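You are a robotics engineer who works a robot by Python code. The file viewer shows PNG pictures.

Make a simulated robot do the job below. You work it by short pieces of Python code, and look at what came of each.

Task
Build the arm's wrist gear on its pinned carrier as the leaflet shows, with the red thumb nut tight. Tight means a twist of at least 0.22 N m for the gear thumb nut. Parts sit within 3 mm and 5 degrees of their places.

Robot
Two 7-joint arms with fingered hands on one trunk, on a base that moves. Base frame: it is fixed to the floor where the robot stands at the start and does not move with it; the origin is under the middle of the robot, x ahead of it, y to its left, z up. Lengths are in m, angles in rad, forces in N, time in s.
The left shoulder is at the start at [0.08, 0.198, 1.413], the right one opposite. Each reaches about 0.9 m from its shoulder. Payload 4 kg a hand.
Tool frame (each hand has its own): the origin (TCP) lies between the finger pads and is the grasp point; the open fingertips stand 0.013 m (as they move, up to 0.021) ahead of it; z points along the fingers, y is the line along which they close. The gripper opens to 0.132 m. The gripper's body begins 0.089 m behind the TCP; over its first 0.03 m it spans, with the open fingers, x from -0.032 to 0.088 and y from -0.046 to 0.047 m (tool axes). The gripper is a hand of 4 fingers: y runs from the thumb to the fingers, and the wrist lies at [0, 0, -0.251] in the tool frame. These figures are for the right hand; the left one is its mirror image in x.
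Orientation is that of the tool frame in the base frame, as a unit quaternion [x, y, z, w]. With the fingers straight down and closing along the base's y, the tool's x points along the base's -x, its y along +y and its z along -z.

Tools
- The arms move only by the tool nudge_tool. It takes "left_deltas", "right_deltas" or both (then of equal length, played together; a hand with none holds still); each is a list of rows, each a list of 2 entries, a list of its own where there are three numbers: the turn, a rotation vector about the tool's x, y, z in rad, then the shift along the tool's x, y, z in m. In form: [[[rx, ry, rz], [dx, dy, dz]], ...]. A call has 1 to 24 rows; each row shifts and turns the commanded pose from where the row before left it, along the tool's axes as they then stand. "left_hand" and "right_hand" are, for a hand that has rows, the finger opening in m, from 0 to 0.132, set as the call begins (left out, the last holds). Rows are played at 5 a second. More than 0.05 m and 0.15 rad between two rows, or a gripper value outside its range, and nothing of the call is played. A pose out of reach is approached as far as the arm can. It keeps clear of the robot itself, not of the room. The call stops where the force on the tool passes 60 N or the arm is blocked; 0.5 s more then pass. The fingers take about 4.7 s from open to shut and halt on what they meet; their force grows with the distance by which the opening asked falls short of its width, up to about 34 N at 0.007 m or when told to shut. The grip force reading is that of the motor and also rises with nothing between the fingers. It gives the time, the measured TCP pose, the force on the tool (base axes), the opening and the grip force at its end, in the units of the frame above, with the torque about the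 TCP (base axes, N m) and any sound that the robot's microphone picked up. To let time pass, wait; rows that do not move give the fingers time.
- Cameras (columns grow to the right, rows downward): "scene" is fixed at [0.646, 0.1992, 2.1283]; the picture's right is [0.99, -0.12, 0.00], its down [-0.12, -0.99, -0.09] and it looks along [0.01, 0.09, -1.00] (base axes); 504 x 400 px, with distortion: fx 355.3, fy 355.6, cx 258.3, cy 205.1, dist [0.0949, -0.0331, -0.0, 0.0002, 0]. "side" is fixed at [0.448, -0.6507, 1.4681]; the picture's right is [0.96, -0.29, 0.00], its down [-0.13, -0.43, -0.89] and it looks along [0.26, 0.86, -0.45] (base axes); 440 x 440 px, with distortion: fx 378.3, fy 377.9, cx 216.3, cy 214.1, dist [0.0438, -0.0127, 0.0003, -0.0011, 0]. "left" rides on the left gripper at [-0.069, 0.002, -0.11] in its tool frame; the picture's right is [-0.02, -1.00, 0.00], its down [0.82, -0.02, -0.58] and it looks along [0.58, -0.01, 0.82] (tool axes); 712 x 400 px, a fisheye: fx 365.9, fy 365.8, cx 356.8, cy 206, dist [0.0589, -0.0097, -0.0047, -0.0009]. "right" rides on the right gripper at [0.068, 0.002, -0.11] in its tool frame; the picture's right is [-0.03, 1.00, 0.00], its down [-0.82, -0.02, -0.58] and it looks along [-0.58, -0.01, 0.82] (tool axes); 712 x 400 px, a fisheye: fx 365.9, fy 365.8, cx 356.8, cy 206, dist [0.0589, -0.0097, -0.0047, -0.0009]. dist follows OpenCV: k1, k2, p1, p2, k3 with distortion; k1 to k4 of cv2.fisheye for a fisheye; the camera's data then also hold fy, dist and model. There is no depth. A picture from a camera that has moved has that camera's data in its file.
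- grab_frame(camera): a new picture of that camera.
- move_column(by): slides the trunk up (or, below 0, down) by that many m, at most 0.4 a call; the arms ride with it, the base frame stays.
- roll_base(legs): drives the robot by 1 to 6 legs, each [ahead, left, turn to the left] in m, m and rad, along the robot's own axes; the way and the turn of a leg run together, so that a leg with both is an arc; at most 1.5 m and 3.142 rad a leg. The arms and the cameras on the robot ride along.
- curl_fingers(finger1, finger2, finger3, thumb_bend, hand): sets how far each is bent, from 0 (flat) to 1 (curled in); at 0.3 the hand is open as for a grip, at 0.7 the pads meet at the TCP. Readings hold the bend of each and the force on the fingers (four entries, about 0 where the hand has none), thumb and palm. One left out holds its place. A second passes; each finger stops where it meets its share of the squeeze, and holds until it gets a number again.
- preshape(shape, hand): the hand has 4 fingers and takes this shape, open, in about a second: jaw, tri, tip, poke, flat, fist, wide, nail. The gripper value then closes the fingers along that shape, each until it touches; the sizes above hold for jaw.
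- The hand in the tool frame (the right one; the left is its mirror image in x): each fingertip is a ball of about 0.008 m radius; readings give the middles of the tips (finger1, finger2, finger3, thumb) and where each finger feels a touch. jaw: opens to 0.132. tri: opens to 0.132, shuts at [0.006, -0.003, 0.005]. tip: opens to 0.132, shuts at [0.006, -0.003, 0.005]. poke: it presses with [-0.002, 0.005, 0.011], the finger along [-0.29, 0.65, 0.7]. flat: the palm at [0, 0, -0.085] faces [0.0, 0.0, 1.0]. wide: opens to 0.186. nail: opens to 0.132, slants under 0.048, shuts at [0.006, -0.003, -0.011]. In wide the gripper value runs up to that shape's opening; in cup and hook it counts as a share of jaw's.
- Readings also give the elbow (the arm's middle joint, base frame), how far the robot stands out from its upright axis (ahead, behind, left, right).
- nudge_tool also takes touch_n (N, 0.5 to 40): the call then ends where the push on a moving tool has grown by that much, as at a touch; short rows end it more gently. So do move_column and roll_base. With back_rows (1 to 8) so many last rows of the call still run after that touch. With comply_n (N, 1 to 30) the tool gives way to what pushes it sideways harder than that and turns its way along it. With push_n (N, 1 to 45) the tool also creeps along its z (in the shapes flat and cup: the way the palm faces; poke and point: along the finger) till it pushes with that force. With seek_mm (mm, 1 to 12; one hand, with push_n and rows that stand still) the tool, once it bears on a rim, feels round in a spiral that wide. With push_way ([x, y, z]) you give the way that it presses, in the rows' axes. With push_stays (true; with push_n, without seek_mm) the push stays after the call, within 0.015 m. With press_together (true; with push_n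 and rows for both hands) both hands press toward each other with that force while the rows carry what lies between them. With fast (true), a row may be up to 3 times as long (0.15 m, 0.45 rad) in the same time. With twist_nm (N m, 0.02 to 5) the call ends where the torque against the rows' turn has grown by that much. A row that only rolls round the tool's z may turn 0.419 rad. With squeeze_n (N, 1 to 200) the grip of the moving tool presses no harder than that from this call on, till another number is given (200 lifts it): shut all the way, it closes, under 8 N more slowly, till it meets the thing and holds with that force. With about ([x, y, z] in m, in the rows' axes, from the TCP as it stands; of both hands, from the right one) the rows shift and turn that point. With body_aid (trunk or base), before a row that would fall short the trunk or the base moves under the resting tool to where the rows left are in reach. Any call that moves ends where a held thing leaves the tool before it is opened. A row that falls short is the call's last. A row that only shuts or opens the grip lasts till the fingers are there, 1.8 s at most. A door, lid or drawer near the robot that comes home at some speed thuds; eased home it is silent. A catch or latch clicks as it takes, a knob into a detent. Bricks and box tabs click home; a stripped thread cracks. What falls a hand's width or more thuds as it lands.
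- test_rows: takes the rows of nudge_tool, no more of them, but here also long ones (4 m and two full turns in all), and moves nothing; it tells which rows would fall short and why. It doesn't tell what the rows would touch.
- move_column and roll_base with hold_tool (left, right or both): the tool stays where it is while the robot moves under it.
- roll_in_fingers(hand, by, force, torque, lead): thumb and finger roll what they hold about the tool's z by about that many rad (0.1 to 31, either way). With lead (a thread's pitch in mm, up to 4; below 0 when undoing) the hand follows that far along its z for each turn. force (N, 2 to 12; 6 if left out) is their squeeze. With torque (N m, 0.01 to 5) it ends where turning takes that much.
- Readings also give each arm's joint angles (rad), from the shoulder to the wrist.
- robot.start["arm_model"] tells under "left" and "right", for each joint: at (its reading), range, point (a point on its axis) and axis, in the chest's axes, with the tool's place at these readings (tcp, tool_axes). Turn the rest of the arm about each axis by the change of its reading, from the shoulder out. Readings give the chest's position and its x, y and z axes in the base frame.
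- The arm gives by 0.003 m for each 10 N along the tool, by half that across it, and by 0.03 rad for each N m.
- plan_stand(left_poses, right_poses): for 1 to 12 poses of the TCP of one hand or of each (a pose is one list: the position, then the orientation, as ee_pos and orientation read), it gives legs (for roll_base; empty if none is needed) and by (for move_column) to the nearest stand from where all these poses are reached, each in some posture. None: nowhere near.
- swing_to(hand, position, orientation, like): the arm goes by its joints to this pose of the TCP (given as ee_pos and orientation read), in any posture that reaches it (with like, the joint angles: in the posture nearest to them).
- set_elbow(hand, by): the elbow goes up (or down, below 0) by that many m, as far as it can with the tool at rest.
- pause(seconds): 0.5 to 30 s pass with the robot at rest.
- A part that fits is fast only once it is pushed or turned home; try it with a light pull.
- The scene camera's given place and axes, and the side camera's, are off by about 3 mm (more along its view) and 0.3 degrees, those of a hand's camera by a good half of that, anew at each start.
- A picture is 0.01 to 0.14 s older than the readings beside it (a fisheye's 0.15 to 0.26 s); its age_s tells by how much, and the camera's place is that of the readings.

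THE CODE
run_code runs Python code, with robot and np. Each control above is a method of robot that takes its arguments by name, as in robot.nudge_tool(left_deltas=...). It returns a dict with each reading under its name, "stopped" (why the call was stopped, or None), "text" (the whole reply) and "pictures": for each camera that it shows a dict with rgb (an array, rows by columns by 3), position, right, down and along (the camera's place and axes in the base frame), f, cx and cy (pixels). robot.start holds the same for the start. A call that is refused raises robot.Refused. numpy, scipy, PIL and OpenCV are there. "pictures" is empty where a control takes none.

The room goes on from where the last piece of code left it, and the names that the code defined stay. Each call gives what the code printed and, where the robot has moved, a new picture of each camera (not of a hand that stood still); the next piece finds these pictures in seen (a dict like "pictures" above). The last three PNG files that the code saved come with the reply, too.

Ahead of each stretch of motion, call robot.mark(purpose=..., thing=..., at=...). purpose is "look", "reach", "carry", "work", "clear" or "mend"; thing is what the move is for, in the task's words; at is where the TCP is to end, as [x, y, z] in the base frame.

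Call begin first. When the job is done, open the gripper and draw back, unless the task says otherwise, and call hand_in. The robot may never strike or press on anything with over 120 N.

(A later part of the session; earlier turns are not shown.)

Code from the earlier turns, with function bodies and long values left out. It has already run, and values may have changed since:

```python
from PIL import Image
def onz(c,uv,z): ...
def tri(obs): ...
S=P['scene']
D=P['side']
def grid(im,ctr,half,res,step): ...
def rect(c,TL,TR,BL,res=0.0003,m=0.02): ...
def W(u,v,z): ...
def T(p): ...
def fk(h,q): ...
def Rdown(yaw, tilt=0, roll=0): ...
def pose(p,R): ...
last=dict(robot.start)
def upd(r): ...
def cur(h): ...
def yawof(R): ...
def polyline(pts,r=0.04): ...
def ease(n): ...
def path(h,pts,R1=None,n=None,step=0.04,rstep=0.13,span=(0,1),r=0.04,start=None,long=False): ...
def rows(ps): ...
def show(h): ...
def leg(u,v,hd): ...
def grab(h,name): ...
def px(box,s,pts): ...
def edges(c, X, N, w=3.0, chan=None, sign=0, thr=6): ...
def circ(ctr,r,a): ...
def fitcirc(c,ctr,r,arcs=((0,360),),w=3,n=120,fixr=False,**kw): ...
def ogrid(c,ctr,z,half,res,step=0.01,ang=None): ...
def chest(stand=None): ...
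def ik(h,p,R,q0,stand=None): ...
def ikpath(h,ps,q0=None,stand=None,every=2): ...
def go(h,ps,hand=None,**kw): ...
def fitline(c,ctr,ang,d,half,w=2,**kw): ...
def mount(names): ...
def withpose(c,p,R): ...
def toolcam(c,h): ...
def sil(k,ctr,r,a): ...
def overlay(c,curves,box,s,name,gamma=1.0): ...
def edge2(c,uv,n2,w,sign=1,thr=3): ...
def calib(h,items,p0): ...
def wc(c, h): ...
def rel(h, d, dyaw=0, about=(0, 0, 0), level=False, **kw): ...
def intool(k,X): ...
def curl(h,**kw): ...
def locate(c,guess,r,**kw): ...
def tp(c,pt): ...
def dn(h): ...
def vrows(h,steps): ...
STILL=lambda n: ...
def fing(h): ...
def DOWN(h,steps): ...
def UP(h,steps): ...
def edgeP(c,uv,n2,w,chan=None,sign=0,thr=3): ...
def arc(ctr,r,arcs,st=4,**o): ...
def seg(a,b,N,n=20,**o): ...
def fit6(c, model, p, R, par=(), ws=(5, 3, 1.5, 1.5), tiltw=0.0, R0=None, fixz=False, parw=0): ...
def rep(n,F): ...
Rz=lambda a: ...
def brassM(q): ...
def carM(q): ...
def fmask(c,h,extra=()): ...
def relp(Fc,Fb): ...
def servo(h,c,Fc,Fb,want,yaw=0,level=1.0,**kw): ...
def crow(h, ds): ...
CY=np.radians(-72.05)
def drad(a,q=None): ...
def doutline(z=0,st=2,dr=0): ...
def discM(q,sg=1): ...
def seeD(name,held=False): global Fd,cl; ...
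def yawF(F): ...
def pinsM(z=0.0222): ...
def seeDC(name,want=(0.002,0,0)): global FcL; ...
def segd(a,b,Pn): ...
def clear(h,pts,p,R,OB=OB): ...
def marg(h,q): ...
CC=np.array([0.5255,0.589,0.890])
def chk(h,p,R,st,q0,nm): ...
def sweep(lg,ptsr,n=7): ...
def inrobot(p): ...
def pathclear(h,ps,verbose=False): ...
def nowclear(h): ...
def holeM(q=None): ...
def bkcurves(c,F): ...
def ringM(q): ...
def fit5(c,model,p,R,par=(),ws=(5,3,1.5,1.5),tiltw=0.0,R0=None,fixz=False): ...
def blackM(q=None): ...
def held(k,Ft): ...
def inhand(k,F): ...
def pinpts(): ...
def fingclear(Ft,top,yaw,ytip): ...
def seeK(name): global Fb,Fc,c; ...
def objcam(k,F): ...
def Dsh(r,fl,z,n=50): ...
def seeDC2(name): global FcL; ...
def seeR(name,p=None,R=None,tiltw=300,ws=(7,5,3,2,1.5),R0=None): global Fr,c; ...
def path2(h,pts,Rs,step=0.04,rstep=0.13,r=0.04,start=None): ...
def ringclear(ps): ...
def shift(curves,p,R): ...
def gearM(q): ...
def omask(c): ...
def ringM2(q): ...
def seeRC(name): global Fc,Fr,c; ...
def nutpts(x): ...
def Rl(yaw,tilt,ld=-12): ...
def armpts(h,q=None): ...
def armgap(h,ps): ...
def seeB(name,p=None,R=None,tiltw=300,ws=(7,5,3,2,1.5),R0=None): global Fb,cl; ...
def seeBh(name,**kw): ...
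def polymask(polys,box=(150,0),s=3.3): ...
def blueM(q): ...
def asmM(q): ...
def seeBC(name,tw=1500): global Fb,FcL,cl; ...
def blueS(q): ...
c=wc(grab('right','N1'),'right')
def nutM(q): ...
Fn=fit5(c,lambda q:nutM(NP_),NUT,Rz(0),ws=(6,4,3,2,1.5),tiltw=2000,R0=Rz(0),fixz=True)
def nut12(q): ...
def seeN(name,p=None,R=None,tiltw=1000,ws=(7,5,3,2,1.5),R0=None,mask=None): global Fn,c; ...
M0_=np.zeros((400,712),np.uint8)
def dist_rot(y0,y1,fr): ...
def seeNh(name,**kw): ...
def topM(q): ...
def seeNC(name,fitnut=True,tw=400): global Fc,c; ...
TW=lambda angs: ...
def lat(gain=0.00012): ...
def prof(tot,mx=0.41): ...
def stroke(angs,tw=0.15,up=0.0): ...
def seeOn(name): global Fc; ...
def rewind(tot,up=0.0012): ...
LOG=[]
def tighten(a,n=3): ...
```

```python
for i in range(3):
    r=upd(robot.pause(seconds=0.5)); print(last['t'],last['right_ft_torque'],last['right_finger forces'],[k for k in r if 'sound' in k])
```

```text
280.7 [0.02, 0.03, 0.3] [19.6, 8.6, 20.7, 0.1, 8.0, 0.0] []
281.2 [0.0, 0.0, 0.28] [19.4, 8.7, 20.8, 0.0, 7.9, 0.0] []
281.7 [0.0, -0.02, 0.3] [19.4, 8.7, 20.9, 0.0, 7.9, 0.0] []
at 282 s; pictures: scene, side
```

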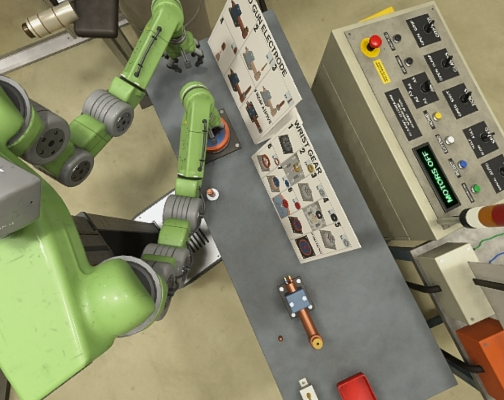

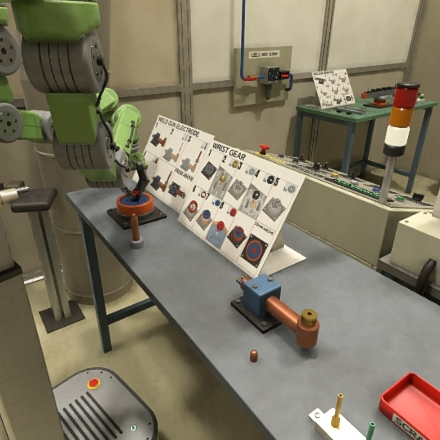

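```python
end=W(0.715,0.22,1.01)
robot.mark(purpose='clear',thing='red thumb nut',at=list(map(float,end)))
r=go('right',STILL(2),hand=0.06); fing('right'); assert max(last['right_finger forces'])<0.8
pt,Rt=cur('right'); seeN('N20',Fn['p'],Fn['R'],tiltw=300,R0=Rz(0),mask=M0_)
Fc=fit6(fmask(c,'right'),topM,CC,Rz(CY),ws=(8,6,4,3,2,1.5),tiltw=400,R0=Rz(0)); rep('car',Fc); relp(Fc,Fn)
overlay(c,[],(150,0,570,320),3.3,'a.png',0.8)
p,R=cur('right')
ps=path2('right',[p+[0,0,0.06],end],[R,Rl(107,-10)],step=0.035,r=0.02); w=pathclear('right',ps); armgap('right',ps)
t=robot.test_rows(right_deltas=rows(ps))['text']; print(t); assert t.startswith('every') and w>0.025
r=go('right',ps)
```

```text
right t 283.3 stop None p [0.5238 0.589  0.9472] uv [0.676  0.4054] yaw 106.26 zax [-0.0076 -0.0068 -0.9999] w 0.0601 g 0.1 F [0.3, -1.1, -0.2] M [0.01, -0.03, -0.02] q [-0.792, 0.187, 0.55, 1.143, 2.229, 2.41, 0.108]
   left_mean force : [0.1, 0.02, 0.14]
   right_mean force : [-0.66, 0.83, 0.38]
   right joints allow a turn about the tool's z of : [2.967, -3.316]
   stops so far : 3, the hardest at 62 N
  tips [[0.018, 0.0376, 0.0054], [-0.0183, 0.0365, 0.005], [-0.0175, -0.0388, 0.0042], [0.0179, -0.0383, 0.0064]] [0.0, 0.0, 0.0, 0.0, 0.0, 0.0]
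nut [0.524  0.5886 0.9495] yaw 144.53 tilt(deg) [ 0.0112 -0.0079] par [] [(81, -0.03, 0.21), (36, 0.24, 0.25)]
nut in tool mm [ 0.39 -0.47 -2.28] axis in tool [-0.22 -0.5 ] x in tool 141.65
car [0.5238 0.5891 0.8904] yaw -72.24 tilt(deg) [-0.0823 -0.0858] par [] [(92, 0.07, 0.19), (115, -0.06, 0.14), (36, -0.31, 0.33), (25, -0.17, 0.46), (27, 0.02, 0.34), 0, 0, (15, -0.84, 0.84), (15, 0.1, 0.21)]
rel mm [ 0.4202  0.108  59.0709] yaw,pitch,roll [-143.2351   -0.0458   -0.1128]
q [-0.31 -0.41  1.29  1.09  2.06  2.82 -0.65] err 0.0 {'up': 0.302, 'fore': 0.168, 'wr': 0.137, 'hand': 0.113, 'cam': 0.144, 'fing': 0.059}
arm gap (axes) 0.182 min q2 -0.41
every row is in reach
right fingertips at the last pose, as now bent (base frame): [[0.587, 0.395, 1.009], [0.577, 0.43, 1.012], [0.648, 0.452, 1.001], [0.658, 0.418, 0.996]]
right t 285.8 stop None p [0.6184 0.4214 1.0097] uv [0.7161 0.2172] yaw 106.60 zax [-0.1644  0.0424 -0.9855] w 0.0598 g 0.0 F [0.3, 0.6, -1.0] M [-0.02, 0.02, -0.05] q [-0.312, -0.387, 1.211, 1.154, 2.051, 2.824, -0.656]
   right joints allow a turn about the tool's z of : [3.665, -2.618]
   stops so far : 3, the hardest at 62 N
at 286 s; pictures: scene, right, side, a.png
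```

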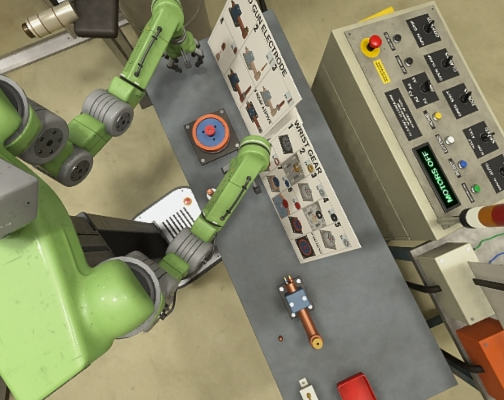

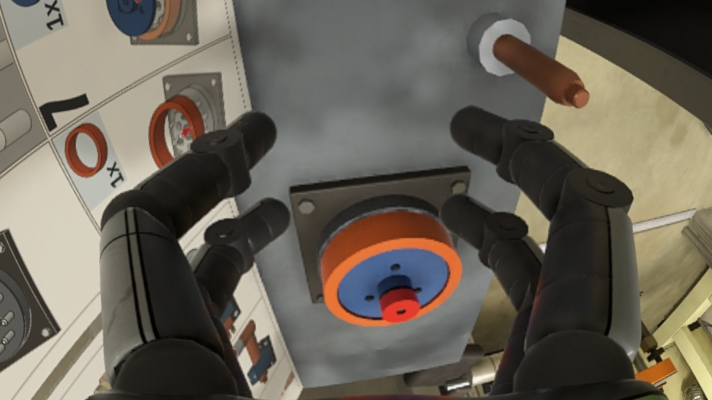

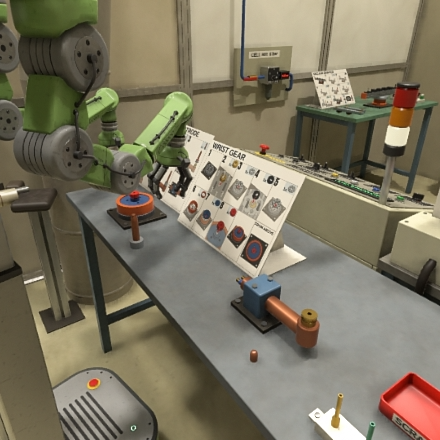

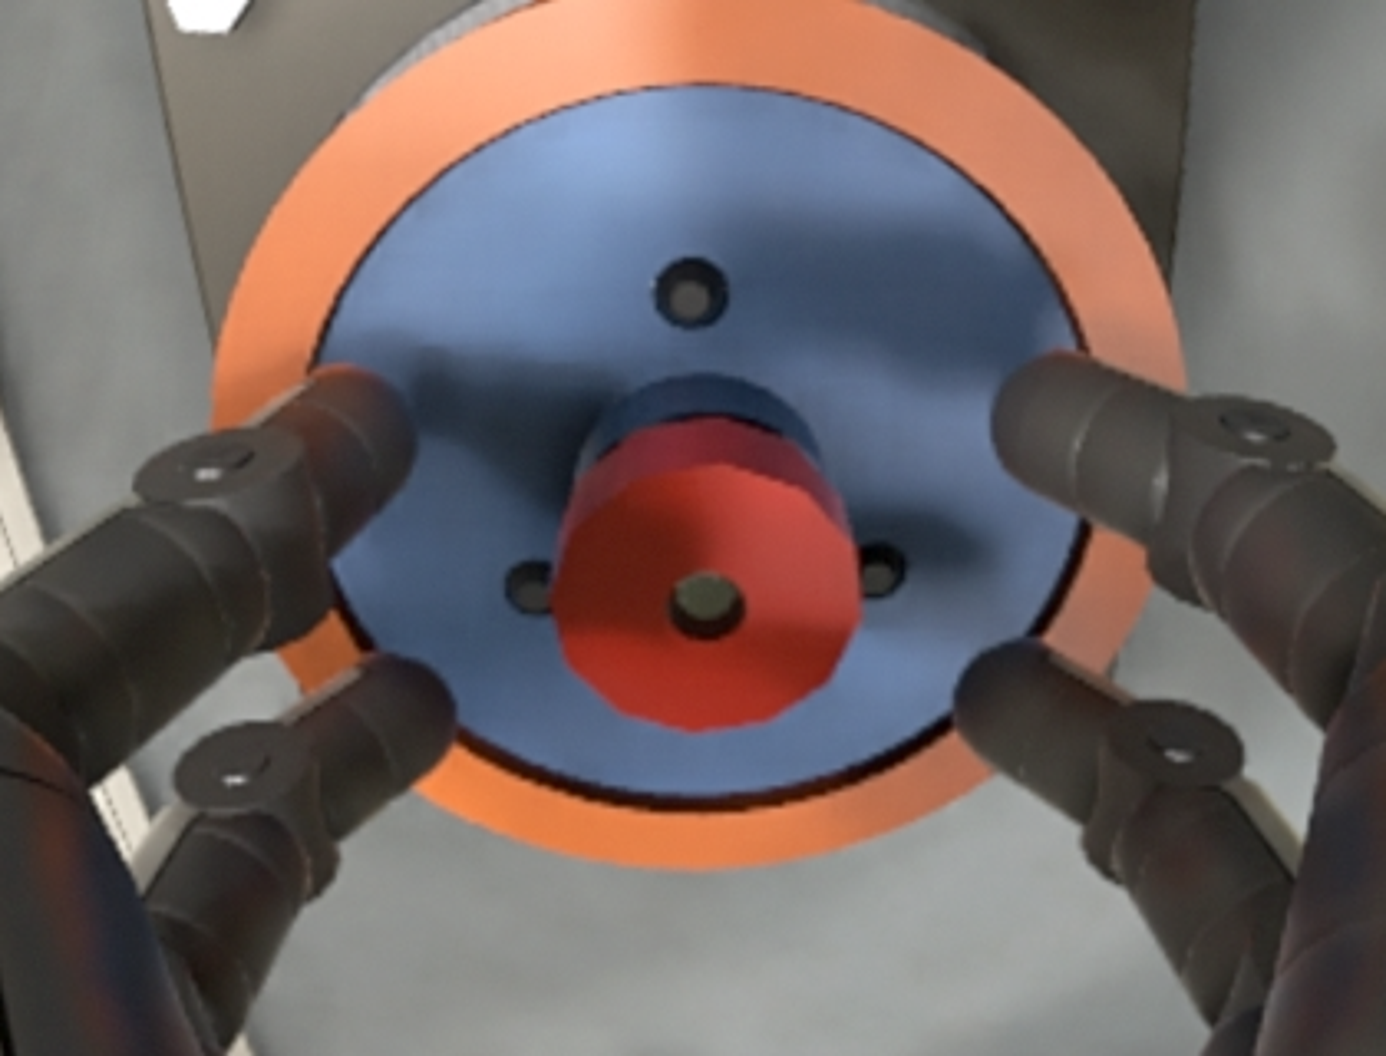

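```python
c=wc(grab('right','E0'),'right'); overlay(c,[],(280,160,490,340),6,'a.png',0.7)
s=grab('scene','E1'); d=grab('side','E2')
def pair(a,b,box,k,name):
    A=Image.fromarray(a).crop(box);B=Image.fromarray(b).crop(box); im=Image.new('RGB',(A.width*2,A.height)); im.paste(A,(0,0)); im.paste(B,(A.width,0)); im.resize((int(im.width*k),int(im.height*k)),Image.BICUBIC).save(name)
pair(S['rgb'],s['rgb'],(130,0,504,400),2.2,'b.png'); pair(D['rgb'],d['rgb'],(60,80,440,440),2.2,'c.png')
```

```text
at 286 s; pictures: a.png, b.png, c.png
```

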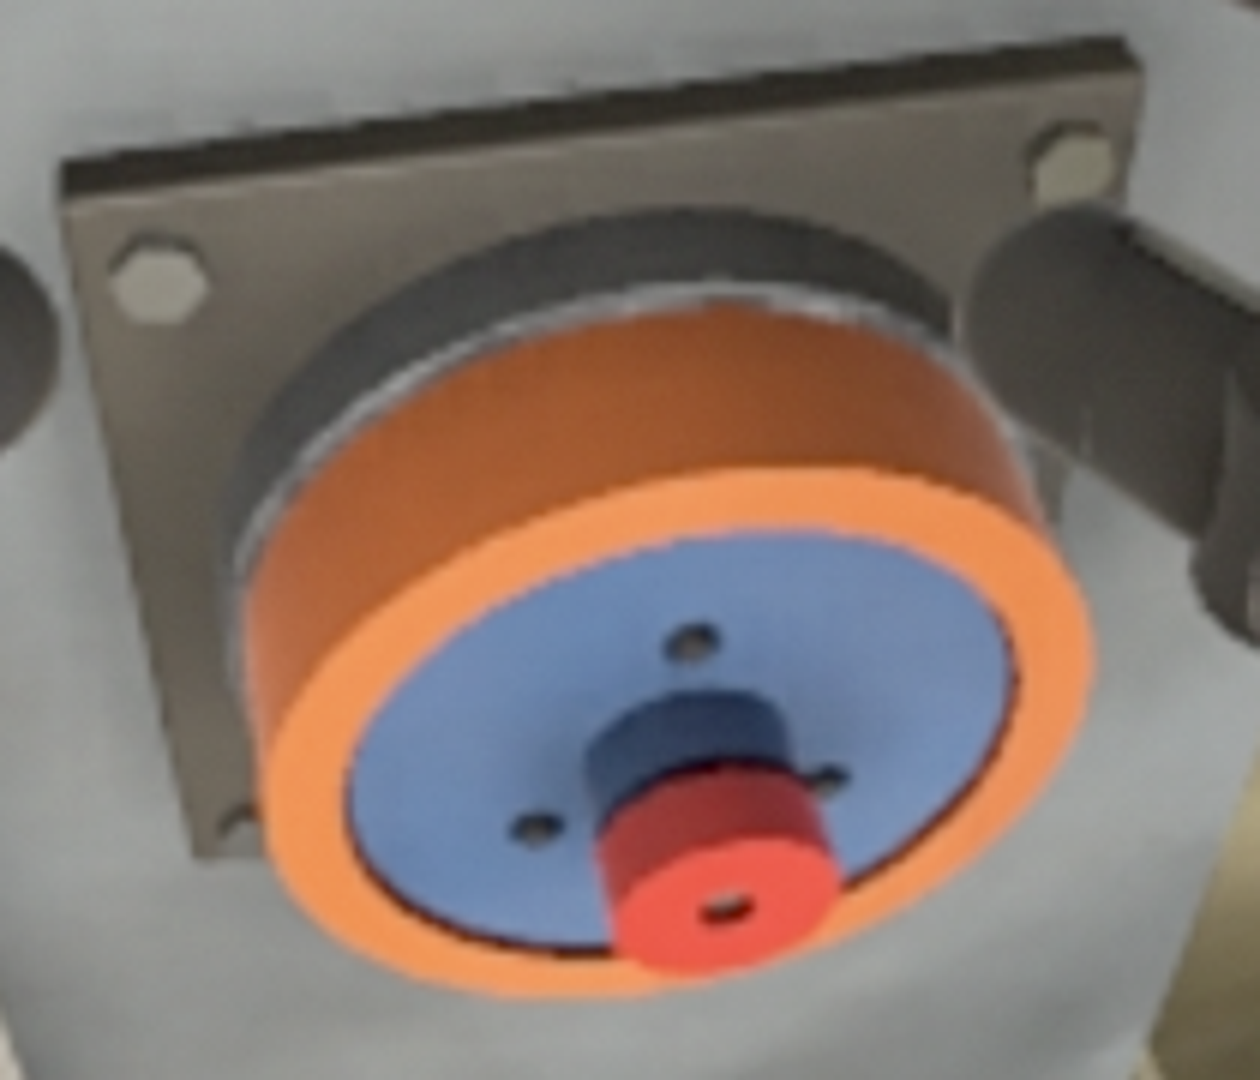

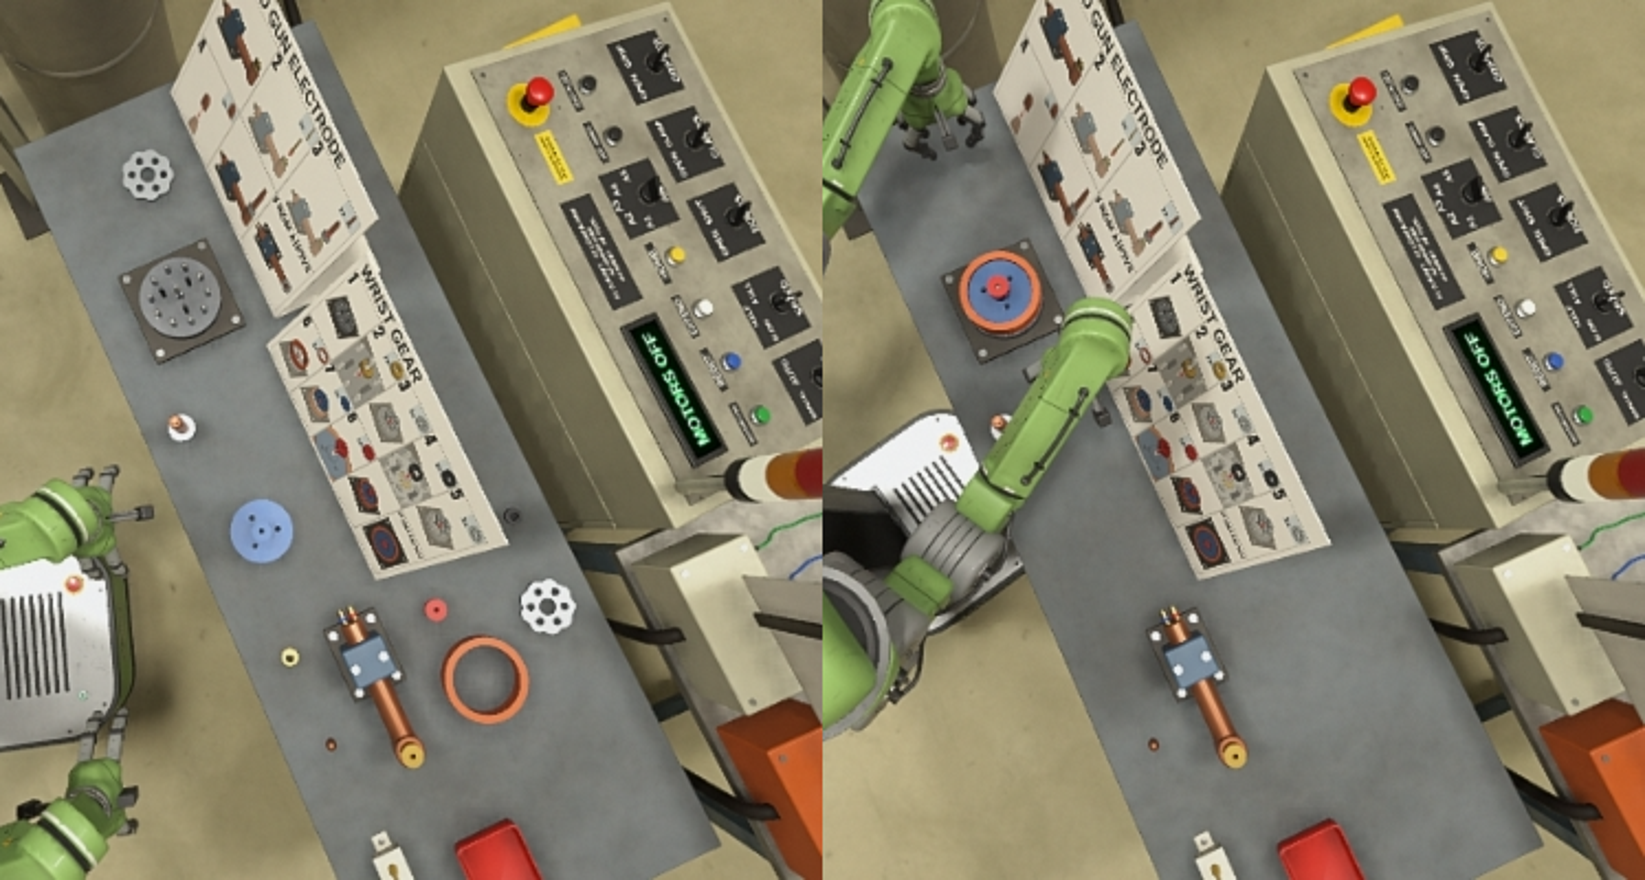

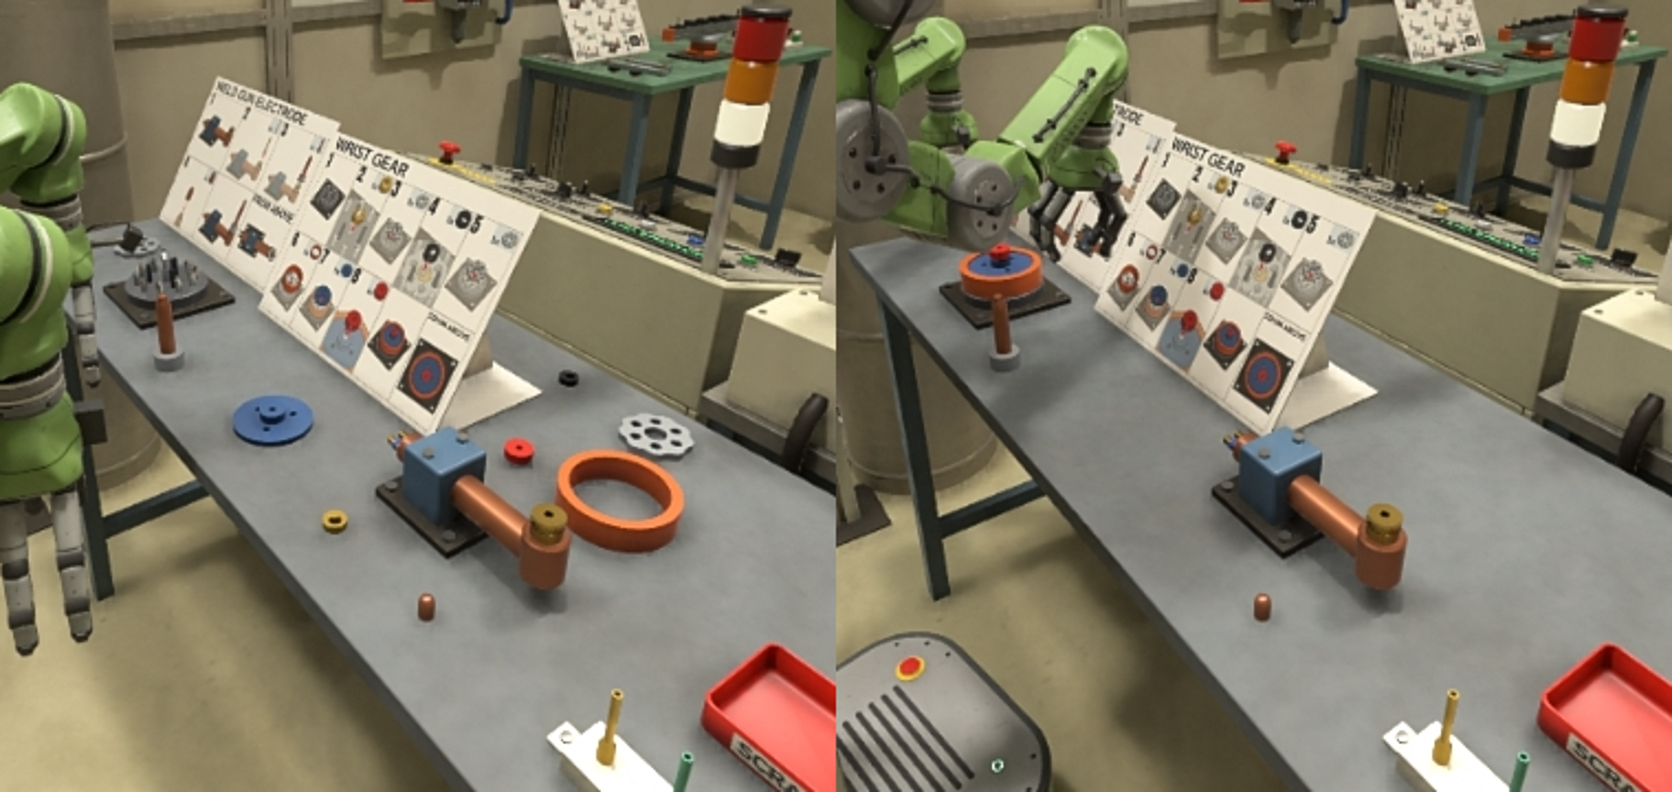

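Request:
hand_in()

```text
Handed in.
```

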